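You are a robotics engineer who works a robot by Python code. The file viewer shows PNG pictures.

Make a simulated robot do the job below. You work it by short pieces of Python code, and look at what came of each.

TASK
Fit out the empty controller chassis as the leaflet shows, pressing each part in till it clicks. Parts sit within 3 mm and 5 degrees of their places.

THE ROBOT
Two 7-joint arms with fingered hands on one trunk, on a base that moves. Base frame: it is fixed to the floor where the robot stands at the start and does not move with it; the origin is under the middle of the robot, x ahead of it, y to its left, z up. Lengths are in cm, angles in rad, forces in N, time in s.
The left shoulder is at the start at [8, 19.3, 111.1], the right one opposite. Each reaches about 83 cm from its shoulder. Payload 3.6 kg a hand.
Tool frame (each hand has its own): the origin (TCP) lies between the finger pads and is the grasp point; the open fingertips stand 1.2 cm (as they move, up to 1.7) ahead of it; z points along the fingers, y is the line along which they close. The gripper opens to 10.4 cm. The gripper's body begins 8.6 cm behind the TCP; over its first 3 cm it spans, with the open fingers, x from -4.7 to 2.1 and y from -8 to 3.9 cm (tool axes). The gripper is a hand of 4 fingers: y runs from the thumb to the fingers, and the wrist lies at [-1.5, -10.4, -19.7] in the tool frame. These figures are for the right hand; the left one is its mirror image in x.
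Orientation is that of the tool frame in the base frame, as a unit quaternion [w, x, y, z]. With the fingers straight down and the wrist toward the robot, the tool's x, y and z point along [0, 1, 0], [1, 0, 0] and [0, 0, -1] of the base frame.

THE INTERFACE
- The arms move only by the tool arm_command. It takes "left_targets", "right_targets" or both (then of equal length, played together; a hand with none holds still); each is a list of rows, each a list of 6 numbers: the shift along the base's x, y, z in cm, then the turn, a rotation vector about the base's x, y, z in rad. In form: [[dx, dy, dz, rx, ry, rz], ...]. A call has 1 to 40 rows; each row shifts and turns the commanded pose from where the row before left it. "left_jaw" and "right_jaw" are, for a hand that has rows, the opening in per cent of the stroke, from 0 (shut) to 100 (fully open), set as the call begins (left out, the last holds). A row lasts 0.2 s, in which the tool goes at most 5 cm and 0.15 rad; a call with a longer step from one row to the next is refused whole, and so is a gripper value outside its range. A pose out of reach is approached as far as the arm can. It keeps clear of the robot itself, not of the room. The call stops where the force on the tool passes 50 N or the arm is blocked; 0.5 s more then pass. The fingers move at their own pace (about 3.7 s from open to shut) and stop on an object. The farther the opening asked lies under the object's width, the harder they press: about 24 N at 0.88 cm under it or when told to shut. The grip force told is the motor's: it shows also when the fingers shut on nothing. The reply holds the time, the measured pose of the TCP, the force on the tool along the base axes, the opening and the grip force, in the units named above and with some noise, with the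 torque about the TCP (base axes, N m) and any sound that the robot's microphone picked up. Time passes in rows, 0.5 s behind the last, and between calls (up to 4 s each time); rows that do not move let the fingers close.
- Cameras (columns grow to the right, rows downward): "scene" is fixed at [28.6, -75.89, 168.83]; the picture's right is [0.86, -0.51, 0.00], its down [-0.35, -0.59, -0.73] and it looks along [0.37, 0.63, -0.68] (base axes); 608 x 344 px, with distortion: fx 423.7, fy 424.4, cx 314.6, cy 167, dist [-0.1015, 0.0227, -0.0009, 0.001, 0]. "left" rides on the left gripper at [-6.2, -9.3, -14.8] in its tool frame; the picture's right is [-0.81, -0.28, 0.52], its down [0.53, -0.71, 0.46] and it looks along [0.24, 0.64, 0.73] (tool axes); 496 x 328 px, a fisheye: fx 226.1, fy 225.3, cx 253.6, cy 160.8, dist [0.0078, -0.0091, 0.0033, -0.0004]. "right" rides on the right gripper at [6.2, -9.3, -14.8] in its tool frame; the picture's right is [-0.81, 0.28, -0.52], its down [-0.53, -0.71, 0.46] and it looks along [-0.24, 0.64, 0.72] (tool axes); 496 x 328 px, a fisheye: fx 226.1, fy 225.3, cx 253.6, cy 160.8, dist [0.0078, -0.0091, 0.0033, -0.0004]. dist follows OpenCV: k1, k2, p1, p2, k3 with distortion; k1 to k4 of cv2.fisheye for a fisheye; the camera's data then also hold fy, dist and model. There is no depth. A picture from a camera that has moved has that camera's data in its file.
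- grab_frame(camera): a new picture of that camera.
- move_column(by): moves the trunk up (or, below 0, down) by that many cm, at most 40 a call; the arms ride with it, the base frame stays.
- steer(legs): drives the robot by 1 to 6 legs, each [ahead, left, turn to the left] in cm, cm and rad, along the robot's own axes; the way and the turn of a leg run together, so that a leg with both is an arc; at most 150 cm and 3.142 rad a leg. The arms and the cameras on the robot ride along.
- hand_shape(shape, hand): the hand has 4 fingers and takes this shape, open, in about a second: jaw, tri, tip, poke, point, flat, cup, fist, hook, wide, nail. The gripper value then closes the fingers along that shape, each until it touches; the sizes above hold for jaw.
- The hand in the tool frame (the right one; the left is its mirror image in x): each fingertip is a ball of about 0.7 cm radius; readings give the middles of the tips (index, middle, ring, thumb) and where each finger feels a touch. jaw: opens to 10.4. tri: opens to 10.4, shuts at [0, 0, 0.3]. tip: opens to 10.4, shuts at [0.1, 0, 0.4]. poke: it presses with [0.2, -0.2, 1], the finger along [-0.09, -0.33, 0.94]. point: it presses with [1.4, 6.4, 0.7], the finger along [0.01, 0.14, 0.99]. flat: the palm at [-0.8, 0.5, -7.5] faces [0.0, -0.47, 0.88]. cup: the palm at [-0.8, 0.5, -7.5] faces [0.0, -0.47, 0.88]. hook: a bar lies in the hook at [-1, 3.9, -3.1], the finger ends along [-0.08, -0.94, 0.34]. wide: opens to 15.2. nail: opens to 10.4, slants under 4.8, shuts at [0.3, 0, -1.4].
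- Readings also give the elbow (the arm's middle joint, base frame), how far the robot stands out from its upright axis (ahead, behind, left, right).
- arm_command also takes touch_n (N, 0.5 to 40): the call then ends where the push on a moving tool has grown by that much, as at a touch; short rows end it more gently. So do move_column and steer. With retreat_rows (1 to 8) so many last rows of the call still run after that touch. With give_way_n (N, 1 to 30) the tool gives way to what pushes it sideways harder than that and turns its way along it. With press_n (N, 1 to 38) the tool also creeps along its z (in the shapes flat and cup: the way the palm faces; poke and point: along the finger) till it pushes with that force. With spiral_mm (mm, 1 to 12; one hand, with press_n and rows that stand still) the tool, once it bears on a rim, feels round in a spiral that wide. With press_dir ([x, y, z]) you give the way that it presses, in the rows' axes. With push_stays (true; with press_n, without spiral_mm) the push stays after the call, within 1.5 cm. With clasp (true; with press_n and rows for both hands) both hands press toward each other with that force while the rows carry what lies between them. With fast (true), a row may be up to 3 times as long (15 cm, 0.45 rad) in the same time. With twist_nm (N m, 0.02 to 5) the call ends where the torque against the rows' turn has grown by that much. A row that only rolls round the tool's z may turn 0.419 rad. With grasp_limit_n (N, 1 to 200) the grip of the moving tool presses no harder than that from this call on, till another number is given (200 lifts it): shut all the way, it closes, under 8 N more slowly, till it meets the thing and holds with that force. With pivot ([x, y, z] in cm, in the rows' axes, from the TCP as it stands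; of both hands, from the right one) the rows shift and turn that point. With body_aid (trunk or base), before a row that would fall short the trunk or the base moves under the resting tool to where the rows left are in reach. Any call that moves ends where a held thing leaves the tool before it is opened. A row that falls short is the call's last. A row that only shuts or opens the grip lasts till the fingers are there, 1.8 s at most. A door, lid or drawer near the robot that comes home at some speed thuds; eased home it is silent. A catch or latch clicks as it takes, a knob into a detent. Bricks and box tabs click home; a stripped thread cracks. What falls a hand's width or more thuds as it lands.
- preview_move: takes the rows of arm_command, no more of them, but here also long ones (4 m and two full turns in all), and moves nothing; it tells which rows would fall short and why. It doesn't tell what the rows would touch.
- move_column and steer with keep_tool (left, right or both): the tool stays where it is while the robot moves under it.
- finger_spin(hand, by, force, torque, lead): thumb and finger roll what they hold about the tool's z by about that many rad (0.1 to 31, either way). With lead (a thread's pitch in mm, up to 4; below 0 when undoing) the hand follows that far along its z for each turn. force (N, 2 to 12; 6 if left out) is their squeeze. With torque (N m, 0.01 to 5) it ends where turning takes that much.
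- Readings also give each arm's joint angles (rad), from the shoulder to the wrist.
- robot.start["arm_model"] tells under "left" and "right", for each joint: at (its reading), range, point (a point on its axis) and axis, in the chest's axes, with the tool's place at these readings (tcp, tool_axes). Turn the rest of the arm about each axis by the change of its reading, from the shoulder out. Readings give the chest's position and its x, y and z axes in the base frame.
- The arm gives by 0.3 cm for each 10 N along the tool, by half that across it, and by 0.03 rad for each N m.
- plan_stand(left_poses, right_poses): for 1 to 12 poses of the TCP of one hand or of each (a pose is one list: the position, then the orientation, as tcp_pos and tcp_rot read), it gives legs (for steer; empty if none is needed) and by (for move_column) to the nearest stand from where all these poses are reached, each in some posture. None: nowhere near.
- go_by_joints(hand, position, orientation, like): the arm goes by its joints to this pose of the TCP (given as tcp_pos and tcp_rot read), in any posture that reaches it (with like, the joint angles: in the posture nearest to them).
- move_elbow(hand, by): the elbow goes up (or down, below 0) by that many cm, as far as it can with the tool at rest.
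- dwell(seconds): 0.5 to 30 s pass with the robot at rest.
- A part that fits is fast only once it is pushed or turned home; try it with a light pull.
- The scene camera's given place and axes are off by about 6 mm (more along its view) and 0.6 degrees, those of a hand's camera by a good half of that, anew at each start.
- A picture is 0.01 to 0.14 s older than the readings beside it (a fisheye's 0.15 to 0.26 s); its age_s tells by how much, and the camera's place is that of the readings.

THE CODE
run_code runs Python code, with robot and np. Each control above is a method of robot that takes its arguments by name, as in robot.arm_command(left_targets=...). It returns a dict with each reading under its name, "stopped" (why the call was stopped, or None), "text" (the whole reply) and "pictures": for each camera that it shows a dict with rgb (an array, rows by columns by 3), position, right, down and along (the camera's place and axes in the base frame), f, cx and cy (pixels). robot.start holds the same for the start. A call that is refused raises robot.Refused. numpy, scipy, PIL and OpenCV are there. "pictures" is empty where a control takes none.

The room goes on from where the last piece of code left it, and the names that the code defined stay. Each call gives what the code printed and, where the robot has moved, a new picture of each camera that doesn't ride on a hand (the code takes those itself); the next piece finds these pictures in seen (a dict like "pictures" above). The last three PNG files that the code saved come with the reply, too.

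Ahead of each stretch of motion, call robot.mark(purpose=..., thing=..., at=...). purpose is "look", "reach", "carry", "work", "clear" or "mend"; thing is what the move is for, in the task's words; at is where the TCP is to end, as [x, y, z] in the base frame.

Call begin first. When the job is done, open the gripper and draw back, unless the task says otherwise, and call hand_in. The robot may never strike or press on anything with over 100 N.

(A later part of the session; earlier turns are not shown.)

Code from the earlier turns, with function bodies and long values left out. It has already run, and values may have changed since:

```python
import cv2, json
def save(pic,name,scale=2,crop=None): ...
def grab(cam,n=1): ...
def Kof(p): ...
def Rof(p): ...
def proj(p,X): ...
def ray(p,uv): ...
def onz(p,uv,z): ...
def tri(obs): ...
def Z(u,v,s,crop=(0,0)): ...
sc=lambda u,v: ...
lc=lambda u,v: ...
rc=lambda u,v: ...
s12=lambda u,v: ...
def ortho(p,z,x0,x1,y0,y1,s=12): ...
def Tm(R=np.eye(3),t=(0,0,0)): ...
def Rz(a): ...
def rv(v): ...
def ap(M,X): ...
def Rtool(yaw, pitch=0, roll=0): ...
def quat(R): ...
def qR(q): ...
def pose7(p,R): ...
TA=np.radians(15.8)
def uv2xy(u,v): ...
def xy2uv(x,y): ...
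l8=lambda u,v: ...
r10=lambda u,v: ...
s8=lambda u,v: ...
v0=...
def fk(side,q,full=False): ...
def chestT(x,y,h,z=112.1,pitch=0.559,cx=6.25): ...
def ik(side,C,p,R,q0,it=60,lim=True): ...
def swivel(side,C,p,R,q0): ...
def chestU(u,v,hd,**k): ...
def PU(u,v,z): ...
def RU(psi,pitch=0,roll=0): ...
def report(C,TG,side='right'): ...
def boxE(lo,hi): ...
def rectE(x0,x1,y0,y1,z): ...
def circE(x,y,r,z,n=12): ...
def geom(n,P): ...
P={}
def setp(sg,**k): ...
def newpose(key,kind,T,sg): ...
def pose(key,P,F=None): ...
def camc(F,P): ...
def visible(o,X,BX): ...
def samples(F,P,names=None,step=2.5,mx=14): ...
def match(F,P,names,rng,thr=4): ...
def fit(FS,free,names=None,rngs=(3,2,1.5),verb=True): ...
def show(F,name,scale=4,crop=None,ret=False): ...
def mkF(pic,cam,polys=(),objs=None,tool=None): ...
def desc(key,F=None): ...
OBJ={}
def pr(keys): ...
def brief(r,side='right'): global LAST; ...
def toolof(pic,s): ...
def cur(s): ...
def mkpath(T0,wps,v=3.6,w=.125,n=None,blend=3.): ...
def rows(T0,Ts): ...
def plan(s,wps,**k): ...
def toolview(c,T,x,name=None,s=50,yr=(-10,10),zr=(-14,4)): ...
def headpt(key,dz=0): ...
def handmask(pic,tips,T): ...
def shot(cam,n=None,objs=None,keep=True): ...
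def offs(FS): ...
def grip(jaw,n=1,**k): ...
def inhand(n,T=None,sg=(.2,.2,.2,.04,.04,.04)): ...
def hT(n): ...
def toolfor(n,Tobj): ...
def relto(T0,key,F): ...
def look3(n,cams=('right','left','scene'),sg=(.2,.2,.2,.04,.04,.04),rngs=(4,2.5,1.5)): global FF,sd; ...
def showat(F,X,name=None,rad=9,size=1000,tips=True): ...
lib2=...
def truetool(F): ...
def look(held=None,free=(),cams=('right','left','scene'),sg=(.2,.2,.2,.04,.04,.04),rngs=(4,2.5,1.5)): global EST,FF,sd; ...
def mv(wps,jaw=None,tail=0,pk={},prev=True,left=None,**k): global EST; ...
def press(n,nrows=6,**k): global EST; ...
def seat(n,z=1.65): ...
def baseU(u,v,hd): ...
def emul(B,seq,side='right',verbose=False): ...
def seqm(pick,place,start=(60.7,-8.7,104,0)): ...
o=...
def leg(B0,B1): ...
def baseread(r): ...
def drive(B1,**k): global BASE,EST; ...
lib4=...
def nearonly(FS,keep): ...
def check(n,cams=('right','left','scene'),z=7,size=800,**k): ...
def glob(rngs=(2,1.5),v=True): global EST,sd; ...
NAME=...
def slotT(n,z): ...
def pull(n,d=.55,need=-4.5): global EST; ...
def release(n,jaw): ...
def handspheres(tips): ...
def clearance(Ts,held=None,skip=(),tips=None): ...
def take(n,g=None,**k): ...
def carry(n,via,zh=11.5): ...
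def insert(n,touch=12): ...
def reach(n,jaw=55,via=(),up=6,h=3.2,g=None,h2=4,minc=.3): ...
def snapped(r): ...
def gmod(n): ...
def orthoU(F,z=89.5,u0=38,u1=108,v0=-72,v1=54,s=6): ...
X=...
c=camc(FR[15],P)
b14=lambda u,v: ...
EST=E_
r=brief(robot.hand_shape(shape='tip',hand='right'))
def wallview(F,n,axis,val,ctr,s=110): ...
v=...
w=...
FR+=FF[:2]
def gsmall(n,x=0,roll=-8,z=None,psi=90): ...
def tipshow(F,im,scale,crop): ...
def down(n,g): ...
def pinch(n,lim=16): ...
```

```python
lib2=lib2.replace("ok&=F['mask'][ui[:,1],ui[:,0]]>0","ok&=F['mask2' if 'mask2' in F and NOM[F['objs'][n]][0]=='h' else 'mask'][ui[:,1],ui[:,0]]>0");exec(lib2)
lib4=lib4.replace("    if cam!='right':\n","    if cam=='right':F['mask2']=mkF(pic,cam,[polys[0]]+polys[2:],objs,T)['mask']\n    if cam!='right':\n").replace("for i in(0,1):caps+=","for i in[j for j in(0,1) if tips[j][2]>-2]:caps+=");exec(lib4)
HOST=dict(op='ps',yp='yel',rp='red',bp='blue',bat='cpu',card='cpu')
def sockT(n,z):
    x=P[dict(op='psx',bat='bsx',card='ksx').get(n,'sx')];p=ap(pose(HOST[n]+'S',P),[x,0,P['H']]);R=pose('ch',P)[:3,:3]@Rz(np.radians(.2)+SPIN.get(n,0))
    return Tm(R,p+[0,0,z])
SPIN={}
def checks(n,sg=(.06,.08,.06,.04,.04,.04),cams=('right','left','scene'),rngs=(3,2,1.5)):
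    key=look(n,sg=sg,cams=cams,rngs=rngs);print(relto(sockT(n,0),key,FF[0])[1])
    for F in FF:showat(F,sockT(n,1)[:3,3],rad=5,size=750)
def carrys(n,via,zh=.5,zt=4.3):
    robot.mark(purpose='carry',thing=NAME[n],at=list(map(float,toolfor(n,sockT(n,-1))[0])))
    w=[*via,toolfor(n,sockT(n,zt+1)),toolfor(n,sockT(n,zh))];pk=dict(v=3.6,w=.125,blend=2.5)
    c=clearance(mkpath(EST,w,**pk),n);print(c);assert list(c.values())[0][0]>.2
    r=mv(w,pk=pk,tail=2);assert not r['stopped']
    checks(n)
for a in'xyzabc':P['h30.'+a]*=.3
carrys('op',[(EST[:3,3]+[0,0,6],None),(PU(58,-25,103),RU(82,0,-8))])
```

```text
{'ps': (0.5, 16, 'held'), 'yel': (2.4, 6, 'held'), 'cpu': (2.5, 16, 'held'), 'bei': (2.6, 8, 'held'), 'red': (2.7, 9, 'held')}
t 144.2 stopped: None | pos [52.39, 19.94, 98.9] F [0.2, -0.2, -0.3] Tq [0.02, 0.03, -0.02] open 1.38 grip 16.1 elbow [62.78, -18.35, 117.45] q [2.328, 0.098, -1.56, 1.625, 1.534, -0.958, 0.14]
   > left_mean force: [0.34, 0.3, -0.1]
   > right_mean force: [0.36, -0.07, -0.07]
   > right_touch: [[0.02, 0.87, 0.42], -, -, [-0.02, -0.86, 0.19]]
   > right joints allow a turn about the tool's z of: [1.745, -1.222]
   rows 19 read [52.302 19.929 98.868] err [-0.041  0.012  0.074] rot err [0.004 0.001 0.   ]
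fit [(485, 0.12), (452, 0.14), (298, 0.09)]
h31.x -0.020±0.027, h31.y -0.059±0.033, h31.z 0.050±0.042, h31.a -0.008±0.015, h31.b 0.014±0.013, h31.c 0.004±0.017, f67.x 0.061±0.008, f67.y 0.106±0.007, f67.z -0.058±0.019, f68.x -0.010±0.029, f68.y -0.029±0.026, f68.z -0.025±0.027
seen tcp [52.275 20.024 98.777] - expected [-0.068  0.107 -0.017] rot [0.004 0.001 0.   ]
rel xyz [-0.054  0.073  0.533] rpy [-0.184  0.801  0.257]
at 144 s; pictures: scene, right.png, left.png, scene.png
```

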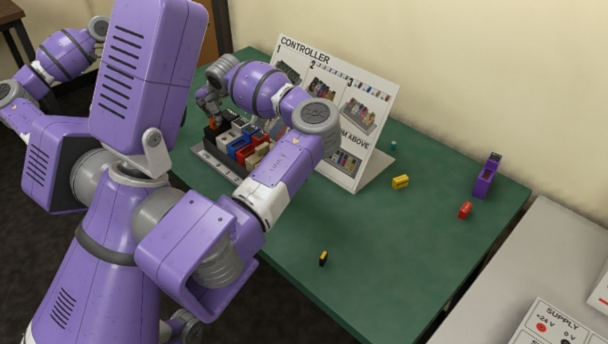

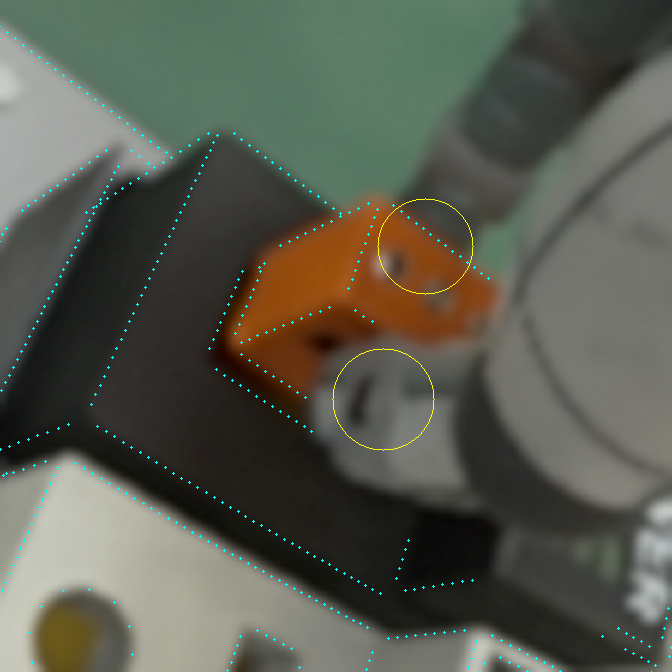

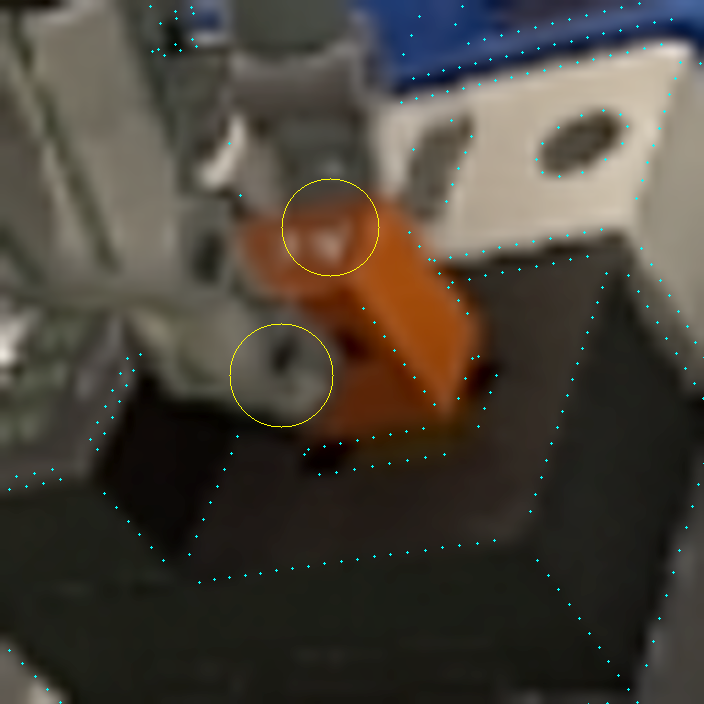

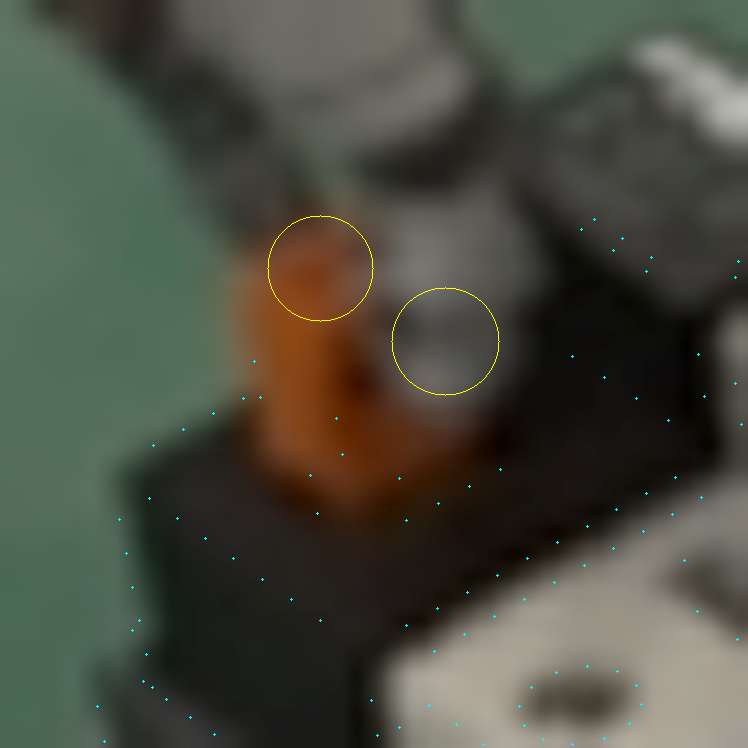

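```python
def inserts(n,touch=8,depth=1.8):
    robot.mark(purpose='work',thing=NAME[n],at=list(map(float,toolfor(n,sockT(n,-1))[0])))
    r=mv([toolfor(n,sockT(n,.25)),toolfor(n,sockT(n,-depth))],pk=dict(v=.22,blend=.1),touch_n=touch)
    checks(n,sg=(.1,.1,.15,.05,.05,.05));return r
lib2=lib2.replace("def samples(F,P,names=None,step=2.5,mx=14)","def samples(F,P,names=None,step=2.5,mx=14)");
r=inserts('op')
```

```text
t 146.8 stopped: stopped in row 10 (right hand): the force on the tool changed by as much as was asked; the commanded pose now lies on the row's line, as far along as the tool got | pos [52.48, 19.9, 97.67] F [1.3, 1.6, 1.4] Tq [0.04, -0.01, 0.0] open 1.42 grip 16.0 elbow [62.84, -18.45, 116.13] q [2.304, 0.105, -1.574, 1.644, 1.491, -0.937, 0.159]
   > right_touch: [[0.14, 0.94, 0.44], -, -, [0.07, -0.82, 0.18]]
   > right joints allow a turn about the tool's z of: [1.745, -1.396]
   > heard: snap
   > stopped in row 10 (right hand): the force on the tool changed by as much as was asked; the commanded pose now lies on the row's line, as far along as the tool got
   rows 13 read [52.456 19.86  97.641] err [ 0.137 -0.094  1.197] rot err [0.003 0.006 0.005]
fit [(470, 0.14), (430, 0.12), (285, 0.09)]
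h32.x -0.031±0.044, h32.y -0.022±0.054, h32.z 0.040±0.062, h32.a -0.014±0.023, h32.b 0.031±0.018, h32.c -0.012±0.020, f69.x -0.095±0.008, f69.y 0.164±0.007, f69.z -0.109±0.017, f70.x 0.005±0.029, f70.y -0.016±0.026, f70.z -0.067±0.026
seen tcp [52.338 19.983 97.502] - expected [-0.119  0.123 -0.139] rot [ 0. -0.  0.]
rel xyz [-0.016  0.01  -0.702] rpy [-0.563  2.055 -0.419]
at 147 s; pictures: scene, right.png, left.png, scene.png
```

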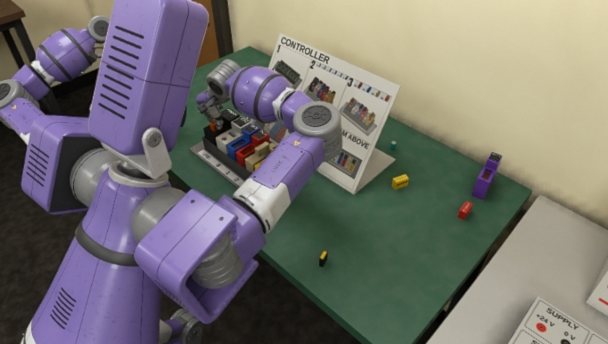

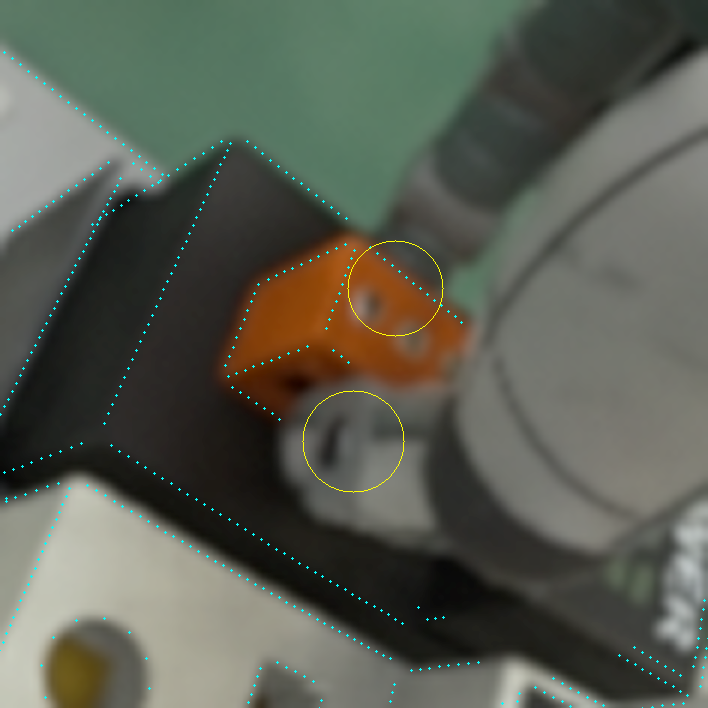

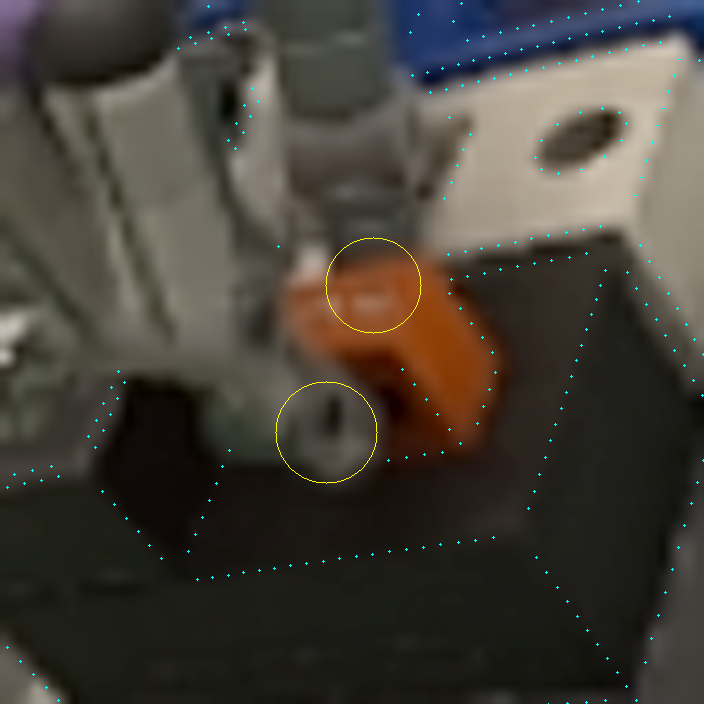

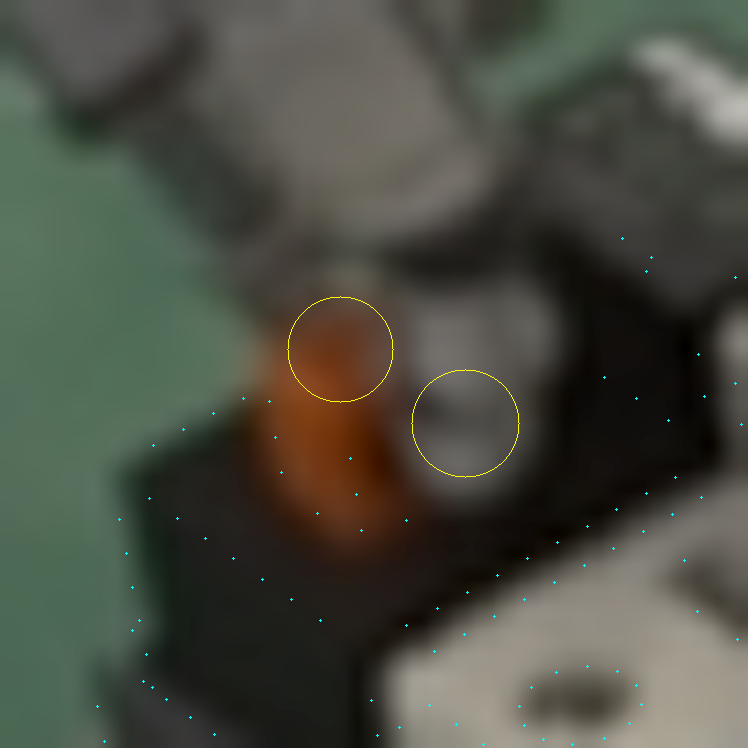

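```python
r=brief(robot.arm_command(right_targets=[[0,0,-.22,0,0,0]]*2+[[0.]*6]*2))
checks('op',sg=(.1,.1,.15,.05,.05,.05))
ok=pull('op',.75,-2);print(ok)
```

```text
t 147.9 stopped: None | pos [52.36, 19.87, 97.55] F [2.7, 1.7, 7.6] Tq [0.03, 0.03, 0.0] open 1.42 grip 16.0 elbow [63.0, -18.54, 116.74] q [2.302, 0.108, -1.576, 1.649, 1.482, -0.934, 0.164]
   > left_mean force: [0.14, -0.03, 0.03]
   > right_mean force: [1.69, 1.48, 6.96]
   > right_touch: [[-0.02, 0.9, 0.33], -, -, [-0.01, -0.91, 0.18]]
   > right joints allow a turn about the tool's z of: [1.745, -1.396]
fit [(473, 0.14), (423, 0.12), (284, 0.09)]
h33.x -0.011±0.042, h33.y -0.001±0.056, h33.z 0.057±0.063, h33.a 0.001±0.027, h33.b 0.015±0.017, h33.c 0.006±0.020, f71.x -0.001±0.008, f71.y 0.050±0.007, f71.z -0.146±0.017, f72.x -0.001±0.029, f72.y -0.025±0.026, f72.z -0.040±0.027
seen tcp [52.318 19.952 97.444] - expected [-0.019 -0.031 -0.058] rot [ 0.004 -0.001 -0.001]
rel xyz [-0.049 -0.007 -0.703] rpy [-0.33   2.784 -0.175]
t 148.8 stopped: None | pos [52.35, 19.81, 97.67] F [0.7, 3.3, -2.8] Tq [0.02, -0.01, -0.02] open 1.4 grip 16.0 elbow [62.98, -18.43, 116.34] q [2.304, 0.106, -1.571, 1.646, 1.491, -0.942, 0.159]
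   > left_mean force: [0.31, 0.29, 0.12]
   > right_mean force: [1.66, 3.28, -1.77]
   > right_touch: [[0.1, 1.0, 0.38], -, -, [0.03, -0.79, 0.12]]
   > right joints allow a turn about the tool's z of: [1.745, -1.222]
   pull: rose 0.2288925988558077 force [1.66, 3.28, -1.77]
False
at 149 s; pictures: scene, right.png, left.png, scene.png
```

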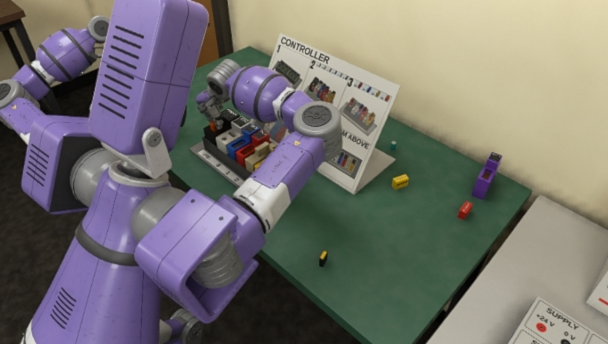

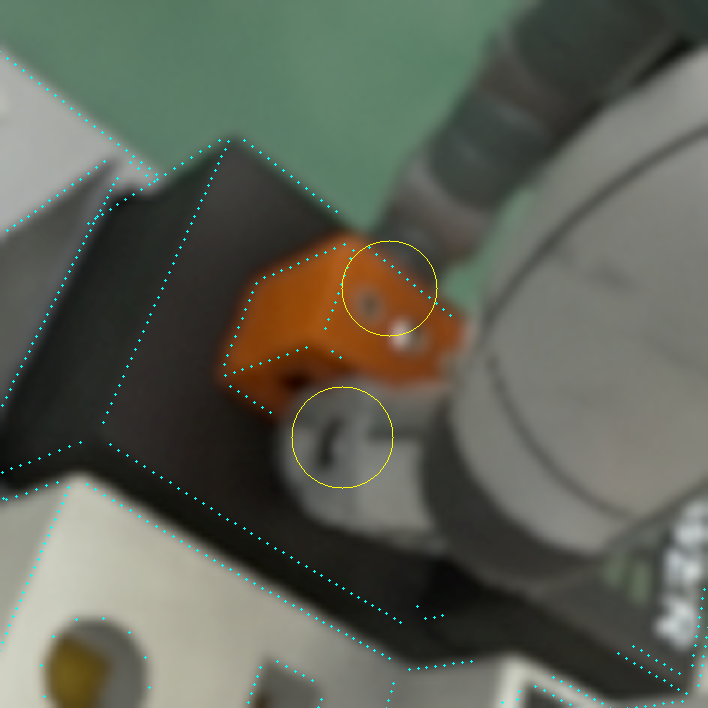

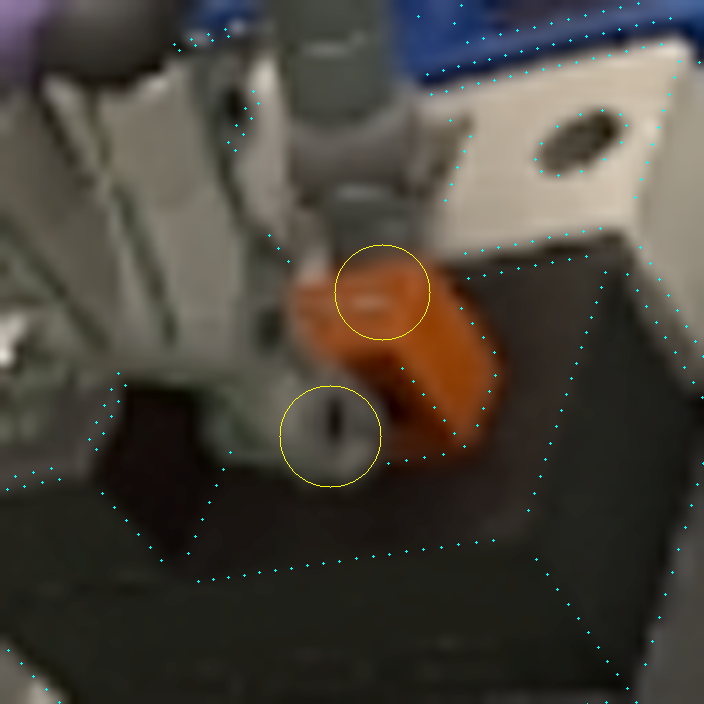

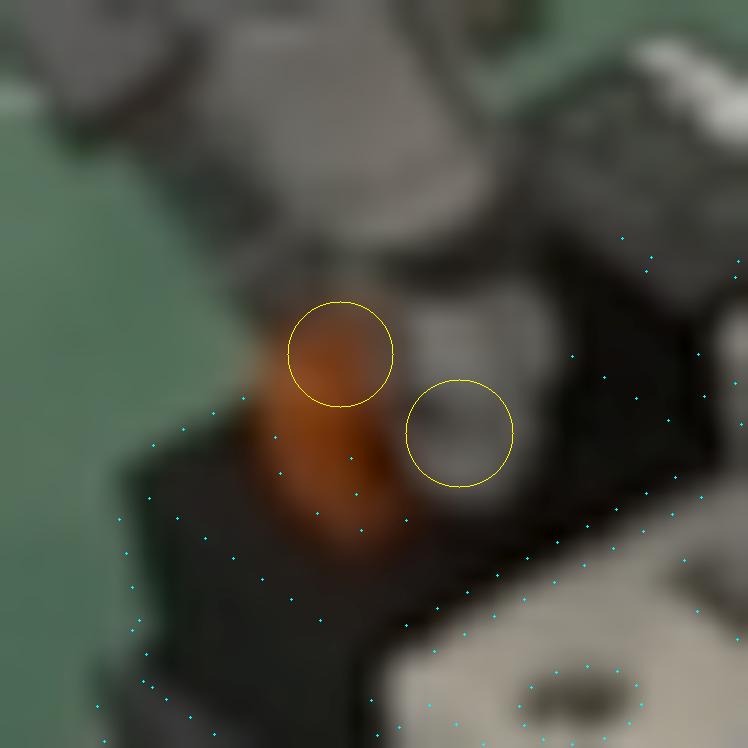

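```python
ok=pull('op',.2,-3);assert ok
def readEST():
    global EST
    T=cur('right');EST=Tm(T[:3,:3],(T[:3,3]+LAST['right_tcp_pos'])/2)
def seats(n,z):
    h=HOST[n]+'S';newpose(n+'S',h,np.linalg.inv(pose(h,P))@sockT(n,z),(.1,.1,.3,.05,.05,0 if n=='bat' else .05));OBJ[n]=n+'S'
release('op',28);readEST();EST[2,3]+=.25;seats('op',-.75)
reach('yp',jaw=34,g=gsmall('yp',x=-.5),up=5,via=[(PU(57,-22,102),RU(85,0,-8)),(PU(66,-46,100),RU(75,0,-8))],h=2.8,h2=3,minc=1)
```

```text
t 149.7 stopped: None | pos [52.37, 19.8, 97.71] F [0.8, 4.4, -6.7] Tq [0.05, -0.03, 0.03] open 1.39 grip 16.0 elbow [63.07, -18.22, 116.62] q [2.304, 0.106, -1.569, 1.646, 1.494, -0.946, 0.157]
   > left_mean force: [0.29, 0.1, 0.22]
   > right_mean force: [1.05, 4.11, -5.46]
   > right_touch: [[0.14, 1.04, 0.42], -, -, [0.02, -0.78, 0.11]]
   > right joints allow a turn about the tool's z of: [1.745, -1.222]
   pull: rose -0.4755902114840467 force [1.05, 4.11, -5.46]
t 152.5 stopped: None | pos [52.37, 19.8, 97.66] F [0.0, 0.1, -0.1] Tq [0.01, -0.02, -0.01] open 2.85 grip 0.1 elbow [63.12, -18.42, 116.43] q [2.3, 0.106, -1.569, 1.646, 1.489, -0.942, 0.157]
   > left_mean force: [0.25, -0.11, -0.01]
   > right_mean force: [0.35, 0.51, 0.04]
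   > right joints allow a turn about the tool's z of: [1.745, -1.222]
   tips [[0.06, 2.13, 0.43], [-0.87, -0.31, -5.16], [-2.57, -0.7, -5.65], [0.0, -2.31, 0.31]]
{'leaf': (1.3, 18, 16), 'yp': (1.6, 20, 17), 'bei': (3.0, 4, 17), 'yel': (3.0, 6, 17), 'red': (3.4, 4, 17)}
t 157.5 stopped: None | pos [88.81, -17.51, 93.06] F [-0.1, -0.1, -0.7] Tq [0.0, 0.03, -0.02] open 3.26 grip 0.0 elbow [63.25, -44.98, 111.33] q [2.124, 0.988, -1.503, 1.278, 1.918, -1.082, -0.88]
   > right joints allow a turn about the tool's z of: [3.491, -0.873]
   rows 24 read [ 88.707 -17.558  93.105] err [ 0.049 -0.128  0.166] rot err [-0.008 -0.007 -0.001]
fit [(86, 0.15), (598, 0.13), (491, 0.1)]
yp.x -0.491±0.063, yp.y 0.354±0.027, yp.c 0.000±0.012, f73.x 0.045±0.055, f73.y 0.259±0.023, f73.z 0.014±0.033, f74.x -0.026±0.029, f74.y -0.044±0.023, f74.z -0.040±0.025
seen tcp [ 88.649 -17.347  93.164] - expected [-0.01   0.083  0.225] rot [-0.008 -0.007 -0.001]
xyz [ 89.102 -17.435  87.87 ] uv [ 80.989 -41.037] rpy [ 0.     0.    -4.981]
at 158 s; pictures: scene, r.png
```

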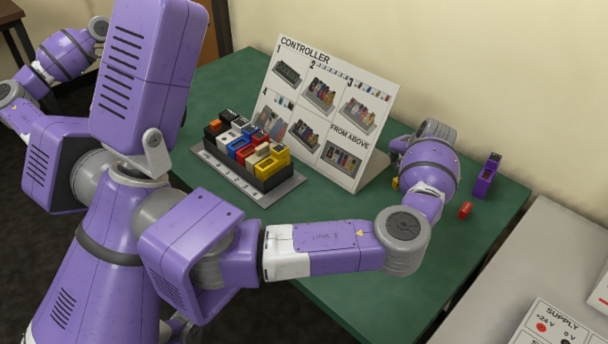

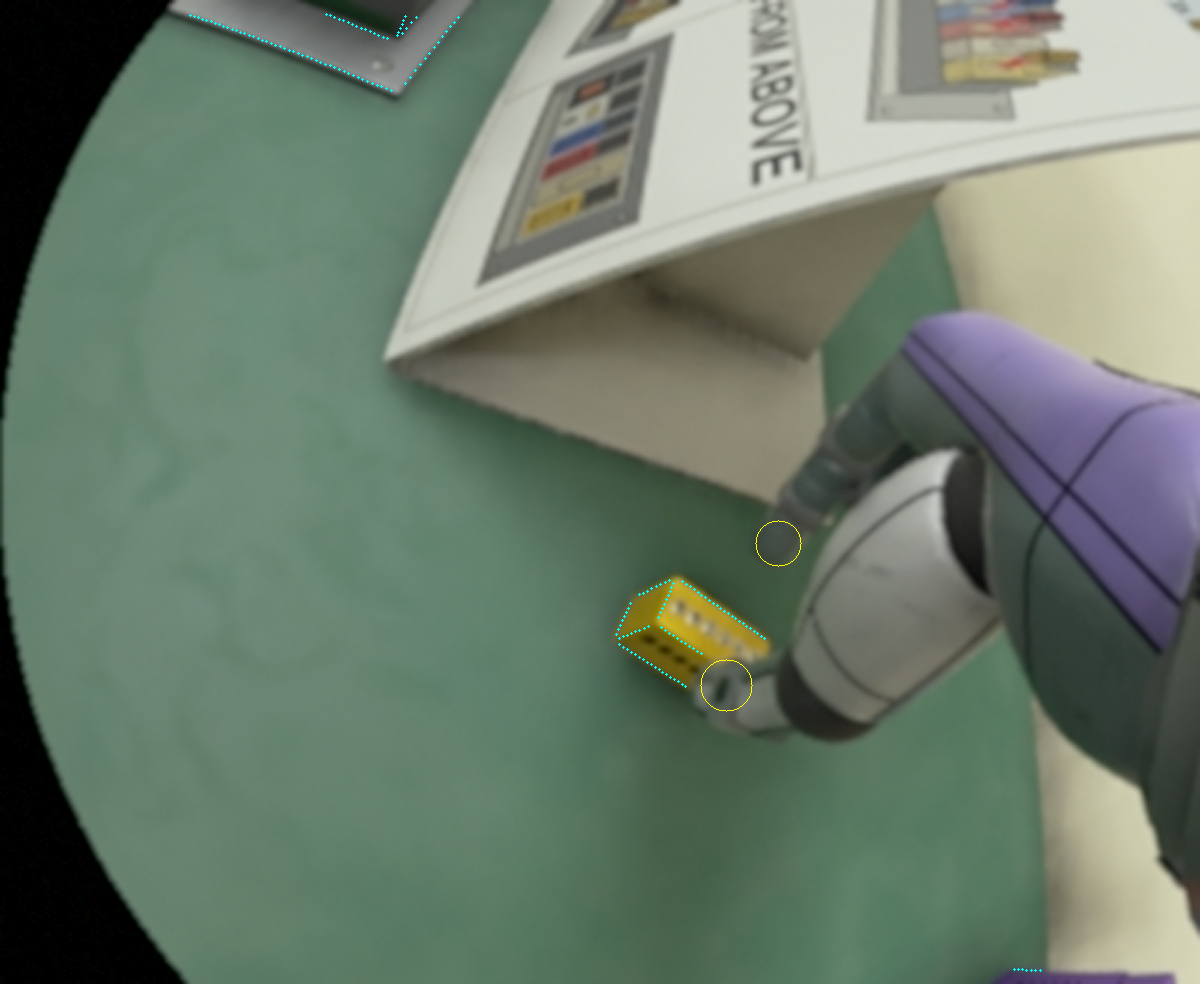

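```python
Fy=FF[0];EST[2,3]=93.1
def pinch(n,lim=16):
    T=pose(OBJ[n],P);grip(0,grasp_limit_n=lim);inhand(n,np.linalg.inv(EST)@T)
    key=look(n,sg=(.06,.15,.05,.04,.03,.04),cams=('right',));print(relto(T,key,FF[0])[1])
    showat(FF[0],EST[:3,3]-[0,0,1],rad=5,size=700)
down('yp',gsmall('yp',x=-.5));pinch('yp')
assert LAST['right_opening']>1
carrys('yp',[(EST[:3,3]+[0,0,2.5],None),(PU(77,-46,95),None),(PU(65,-44,99),RU(75,0,-8)),(PU(56.5,-27,103),RU(88,0,-8))])
c=camc(Fy,P);X=onz(c,[Z(808,360,3)],88.2)[0];print('strut foot',xy2uv(*X[:2]));v0=xy2uv(*X[:2])[1]
r_=Rz(-TA)@ray(c,Z(938,195,3))[0];o=Rz(-TA)@c['position'];print('strut edge',o+r_*(v0-o[1])/r_[1])
```

```text
corr [-0.045 -0.045 -2.96 ]
t 159.3 stopped: None | pos [88.65, -17.5, 90.19] F [0.3, 0.5, -0.2] Tq [0.01, -0.01, 0.03] open 3.26 grip 0.2 elbow [63.35, -44.87, 109.82] q [2.054, 0.988, -1.492, 1.272, 1.925, -1.031, -0.911]
   > right joints allow a turn about the tool's z of: [3.491, -0.873]
   rows 7 read [ 88.63  -17.464  90.196] err [ 0.026 -0.072  0.056] rot err [ 0.002  0.002 -0.002]
fit [(57, 0.18), (594, 0.12), (492, 0.1)]
yp.x -0.502±0.071, yp.y 0.432±0.045, yp.c 0.008±0.015, f75.x 0.005±0.060, f75.y 0.123±0.025, f75.z -0.052±0.051, f76.x -0.008±0.029, f76.y -0.033±0.023, f76.z -0.053±0.025
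seen tcp [ 88.615 -17.304  90.15 ] - expected [0.011 0.087 0.01 ] rot [ 0.002  0.002 -0.002]
grasp point in tool [ 0.004 -0.088  0.009]
t 160.8 stopped: None | pos [88.65, -17.51, 90.23] F [1.2, -0.4, 1.7] Tq [0.02, -0.01, -0.01] open 0.97 grip 16.0 elbow [62.9, -45.01, 109.82] q [2.056, 0.988, -1.492, 1.272, 1.927, -1.031, -0.909]
   > left_mean force: [-0.3, -0.15, 0.14]
   > right_mean force: [0.1, 0.09, 0.16]
   > right_touch: [[0.5, 0.88, 0.5], -, -, [0.03, -0.96, 0.26]]
   > right joints allow a turn about the tool's z of: [3.491, -0.873]
   tips [[0.59, 1.15, 0.51], [-0.89, -0.32, -5.17], [-2.48, -0.72, -5.99], [-0.25, -1.31, 0.36]]
fit [(55, 0.19)]
h35.x 0.058±0.030, h35.y -0.039±0.043, h35.z 0.019±0.046, h35.a -0.023±0.016, h35.b -0.004±0.011, h35.c 0.012±0.015, f77.x 0.003±0.060, f77.y 0.147±0.027, f77.z -0.032±0.077
seen tcp [ 88.61  -17.275  90.208] - expected [-0.004  0.029  0.058] rot [ 0.001 -0.    -0.   ]
rel xyz [ 0.052 -0.009  0.077] rpy [-1.268 -0.242  0.655]
Traceback (most recent call last):
  File "code49", line 8, in <module>
    assert LAST['right_opening']>1
           ^^^^^^^^^^^^^^^^^^^^^^^
AssertionError
at 161 s; pictures: scene, right.png
```

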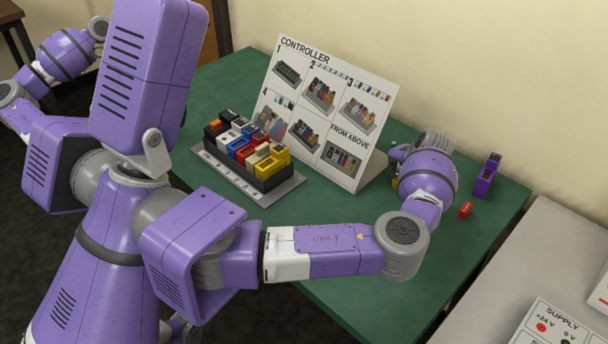

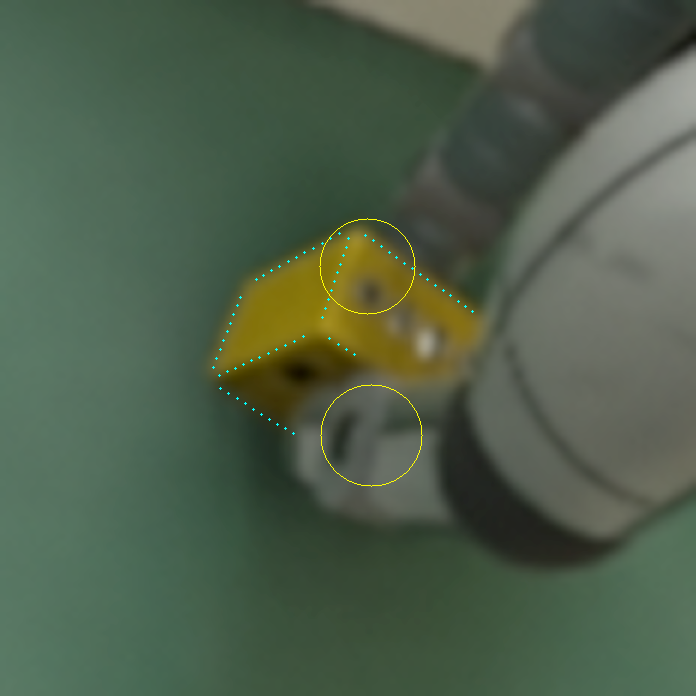

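```python
robot.mark(purpose='carry',thing=NAME['yp'],at=list(map(float,toolfor('yp',sockT('yp',-.8))[0])))
r=mv([(EST[:3,3]+[0,0,2],None)],pk=dict(v=1.5),tail=1);print(r['right_fingertips'])
key=look('yp',sg=(.1,.15,.08,.08,.08,.1),cams=('right',));print(desc(key,FF[0]))
showat(FF[0],EST[:3,3]-[0,0,1],rad=5,size=700)
```

```text
t 162.0 stopped: None | pos [88.65, -17.66, 92.1] F [-0.5, 0.5, 0.0] Tq [0.05, -0.02, 0.0] open 0.99 grip 15.8 elbow [63.57, -45.15, 110.62] q [2.086, 0.991, -1.477, 1.278, 1.92, -1.073, -0.89]
   > right_touch: [[0.04, 0.82, 0.45], -, -, [0.08, -0.96, 0.32]]
   > right joints allow a turn about the tool's z of: [3.491, -0.873]
   rows 5 read [ 88.614 -17.577  92.108] err [ 0.003 -0.302 -0.1  ] rot err [-0.     0.001  0.003]
[[0.1, 1.24, 0.35], [-0.77, -0.19, -5.83], [-2.48, -0.43, -6.5], [0.18, -1.55, 0.32]]
fit [(69, 0.09)]
h36.x -0.095±0.041, h36.y -0.012±0.056, h36.z -0.033±0.068, h36.a 0.019±0.016, h36.b 0.022±0.017, h36.c -0.091±0.015, f78.x 0.014±0.047, f78.y 0.069±0.021, f78.z -0.152±0.035
seen tcp [ 88.591 -17.426  91.964] - expected [-0.019 -0.151 -0.244] rot [-0.     0.001  0.003]
xyz [ 89.031 -17.526  89.67 ] uv [ 80.896 -41.105] rpy [-0.272  1.018 -8.938]
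at 162 s; pictures: scene, right.png
```

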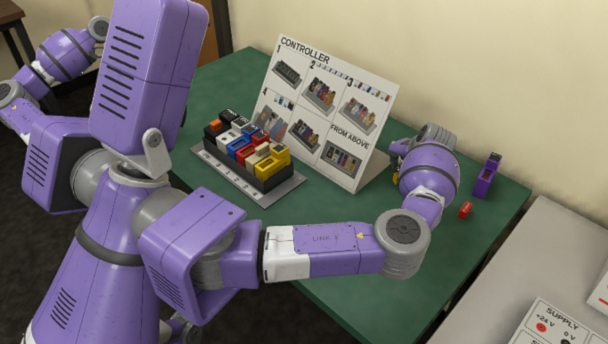

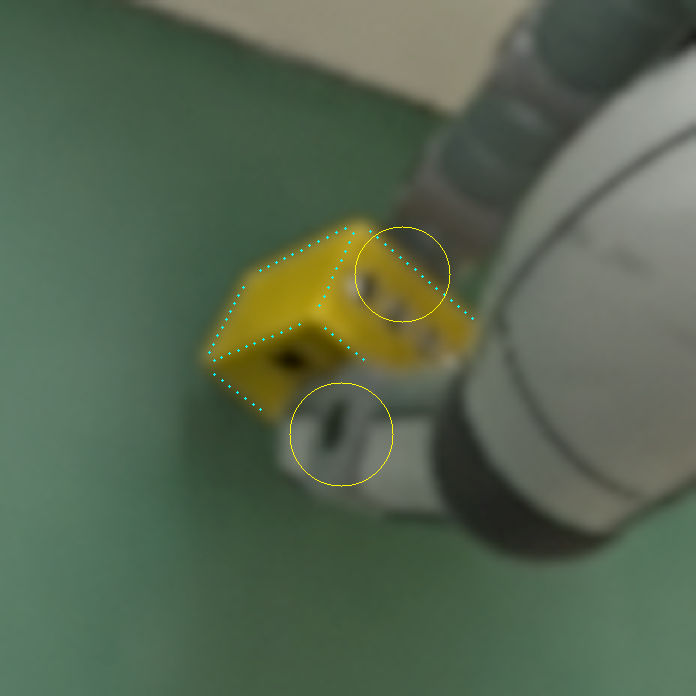

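```python
carrys('yp',[(PU(78,-45,95),None),(PU(65,-44,99),RU(77,0,-8)),(PU(56.5,-27,103),RU(90,0,-8))])
print(LAST['right_fingertips'])
c=camc(Fy,P);X=onz(c,[Z(808,360,3)],88.2)[0];print('strut foot',xy2uv(*X[:2]));v0=xy2uv(*X[:2])[1]
r_=Rz(-TA)@ray(c,Z(938,195,3))[0];o=Rz(-TA)@c['position'];print('strut edge',o+r_*(v0-o[1])/r_[1])
```

```text
{'yel': (0.5, 17, 'held'), 'bei': (1.3, 17, 21), 'leaf': (2.4, 0, 16), 'red': (3.7, 17, 25), 'ch': (3.7, 17, 'held')}
t 166.1 stopped: None | pos [57.87, -0.79, 99.05] F [0.7, -0.2, -0.4] Tq [-0.03, -0.01, -0.04] open 0.98 grip 15.8 elbow [64.89, -39.35, 114.89] q [2.271, 0.799, -1.466, 2.173, 1.688, -1.016, -0.126]
   > left_mean force: [-0.09, -0.43, 0.31]
   > right_mean force: [-0.03, 0.28, -0.5]
   > right_touch: [[0.08, 0.84, 0.37], -, -, [0.05, -1.04, 0.17]]
   > right joints allow a turn about the tool's z of: [2.967, -3.142]
   rows 20 read [57.932 -0.713 99.029] err [ 0.102 -0.153  0.204] rot err [ 0.004 -0.001  0.001]
fit [(407, 0.16), (598, 0.14), (389, 0.1)]
h37.x 0.009±0.027, h37.y -0.041±0.040, h37.z 0.071±0.043, h37.a -0.018±0.017, h37.b 0.024±0.011, h37.c 0.083±0.018, f79.x -0.066±0.008, f79.y 0.036±0.015, f79.z -0.115±0.019, f80.x 0.002±0.028, f80.y -0.022±0.023, f80.z -0.049±0.025
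seen tcp [57.928 -0.599 98.894] - expected [ 0.098 -0.04   0.068] rot [ 0.004 -0.001  0.001]
rel xyz [ 0.096 -0.098  0.64 ] rpy [-0.778  1.271  4.8  ]
[[0.1, 1.24, 0.35], [-0.77, -0.19, -5.83], [-2.48, -0.43, -6.5], [-0.07, -1.54, 0.39]]
strut foot [ 87.547 -25.678]
strut edge [ 84.4   -25.678  99.105]
at 166 s; pictures: scene, right.png, left.png, scene.png
```

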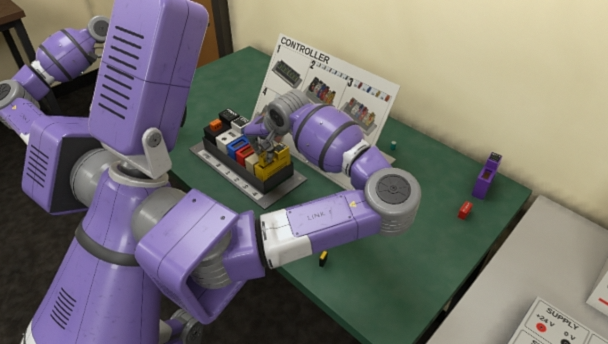

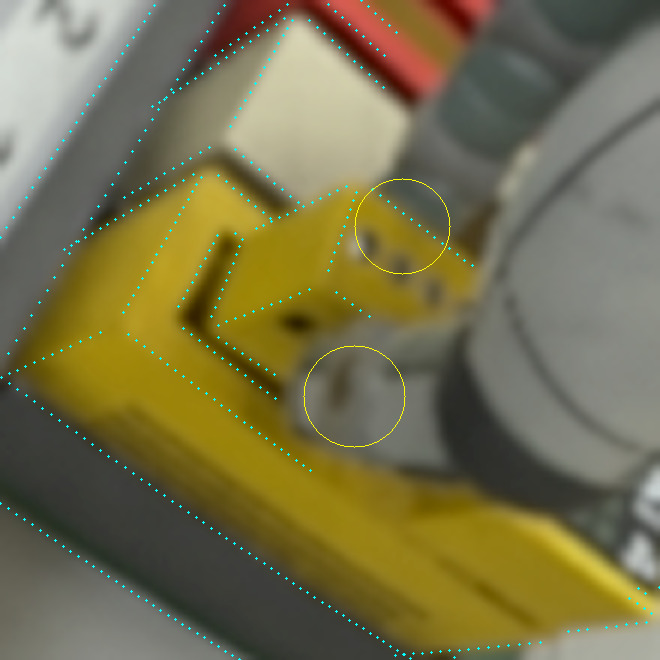

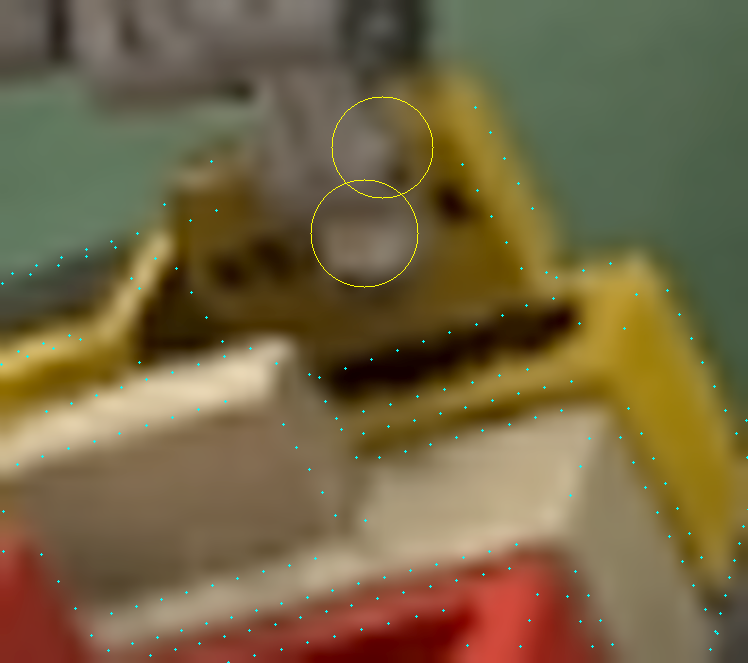

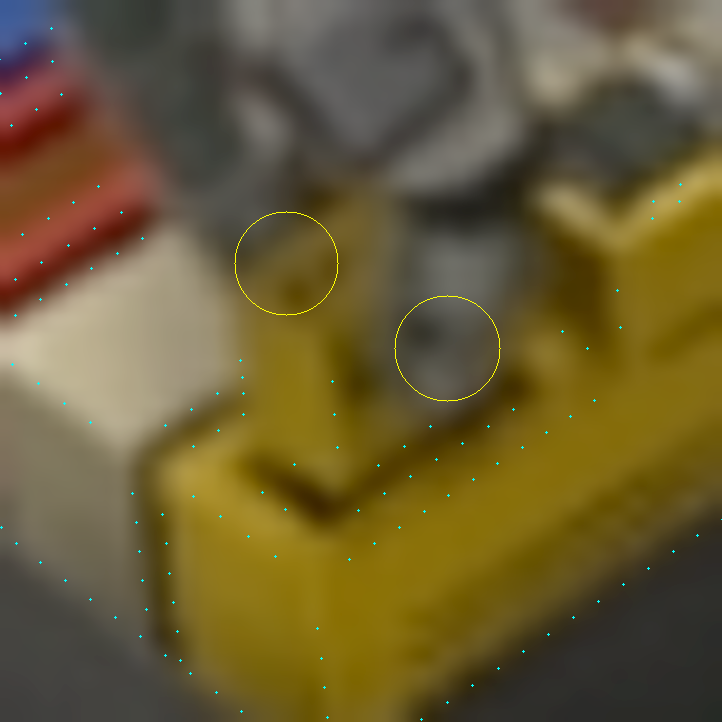

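```python
r=inserts('yp',touch=9)
```

```text
t 168.4 stopped: stopped in row 9 (right hand): the force on the tool changed by as much as was asked; the commanded pose now lies on the row's line, as far along as the tool got | pos [58.04, -0.68, 97.59] F [2.3, 1.3, -5.3] Tq [-0.02, 0.0, -0.01] open 0.98 grip 16.5 elbow [64.76, -40.23, 115.0] q [2.276, 0.812, -1.515, 2.234, 1.553, -0.972, 0.033]
   > right_touch: [[0.11, 0.91, 0.48], -, -, [0.0, -0.88, 0.29]]
   > right joints allow a turn about the tool's z of: [2.793, -3.316]
   > heard: snap
   > stopped in row 9 (right hand): the force on the tool changed by as much as was asked; the commanded pose now lies on the row's line, as far along as the tool got
   rows 14 read [57.909 -0.57  97.645] err [ 0.145 -0.037  1.201] rot err [ 0.     0.004 -0.002]
fit [(429, 0.17), (585, 0.13), (368, 0.1)]
h38.x -0.040±0.051, h38.y -0.035±0.064, h38.z 0.046±0.072, h38.a 0.001±0.026, h38.b 0.005±0.019, h38.c 0.003±0.021, f81.x 0.049±0.008, f81.y -0.031±0.015, f81.z -0.159±0.017, f82.x 0.007±0.028, f82.y -0.017±0.024, f82.z -0.093±0.025
seen tcp [57.826 -0.49  97.54 ] - expected [-0.083  0.079 -0.105] rot [ 0. -0.  0.]
rel xyz [ 0.024 -0.01  -0.66 ] rpy [0.142 0.472 0.065]
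at 168 s; pictures: scene, right.png, left.png, scene.png
```

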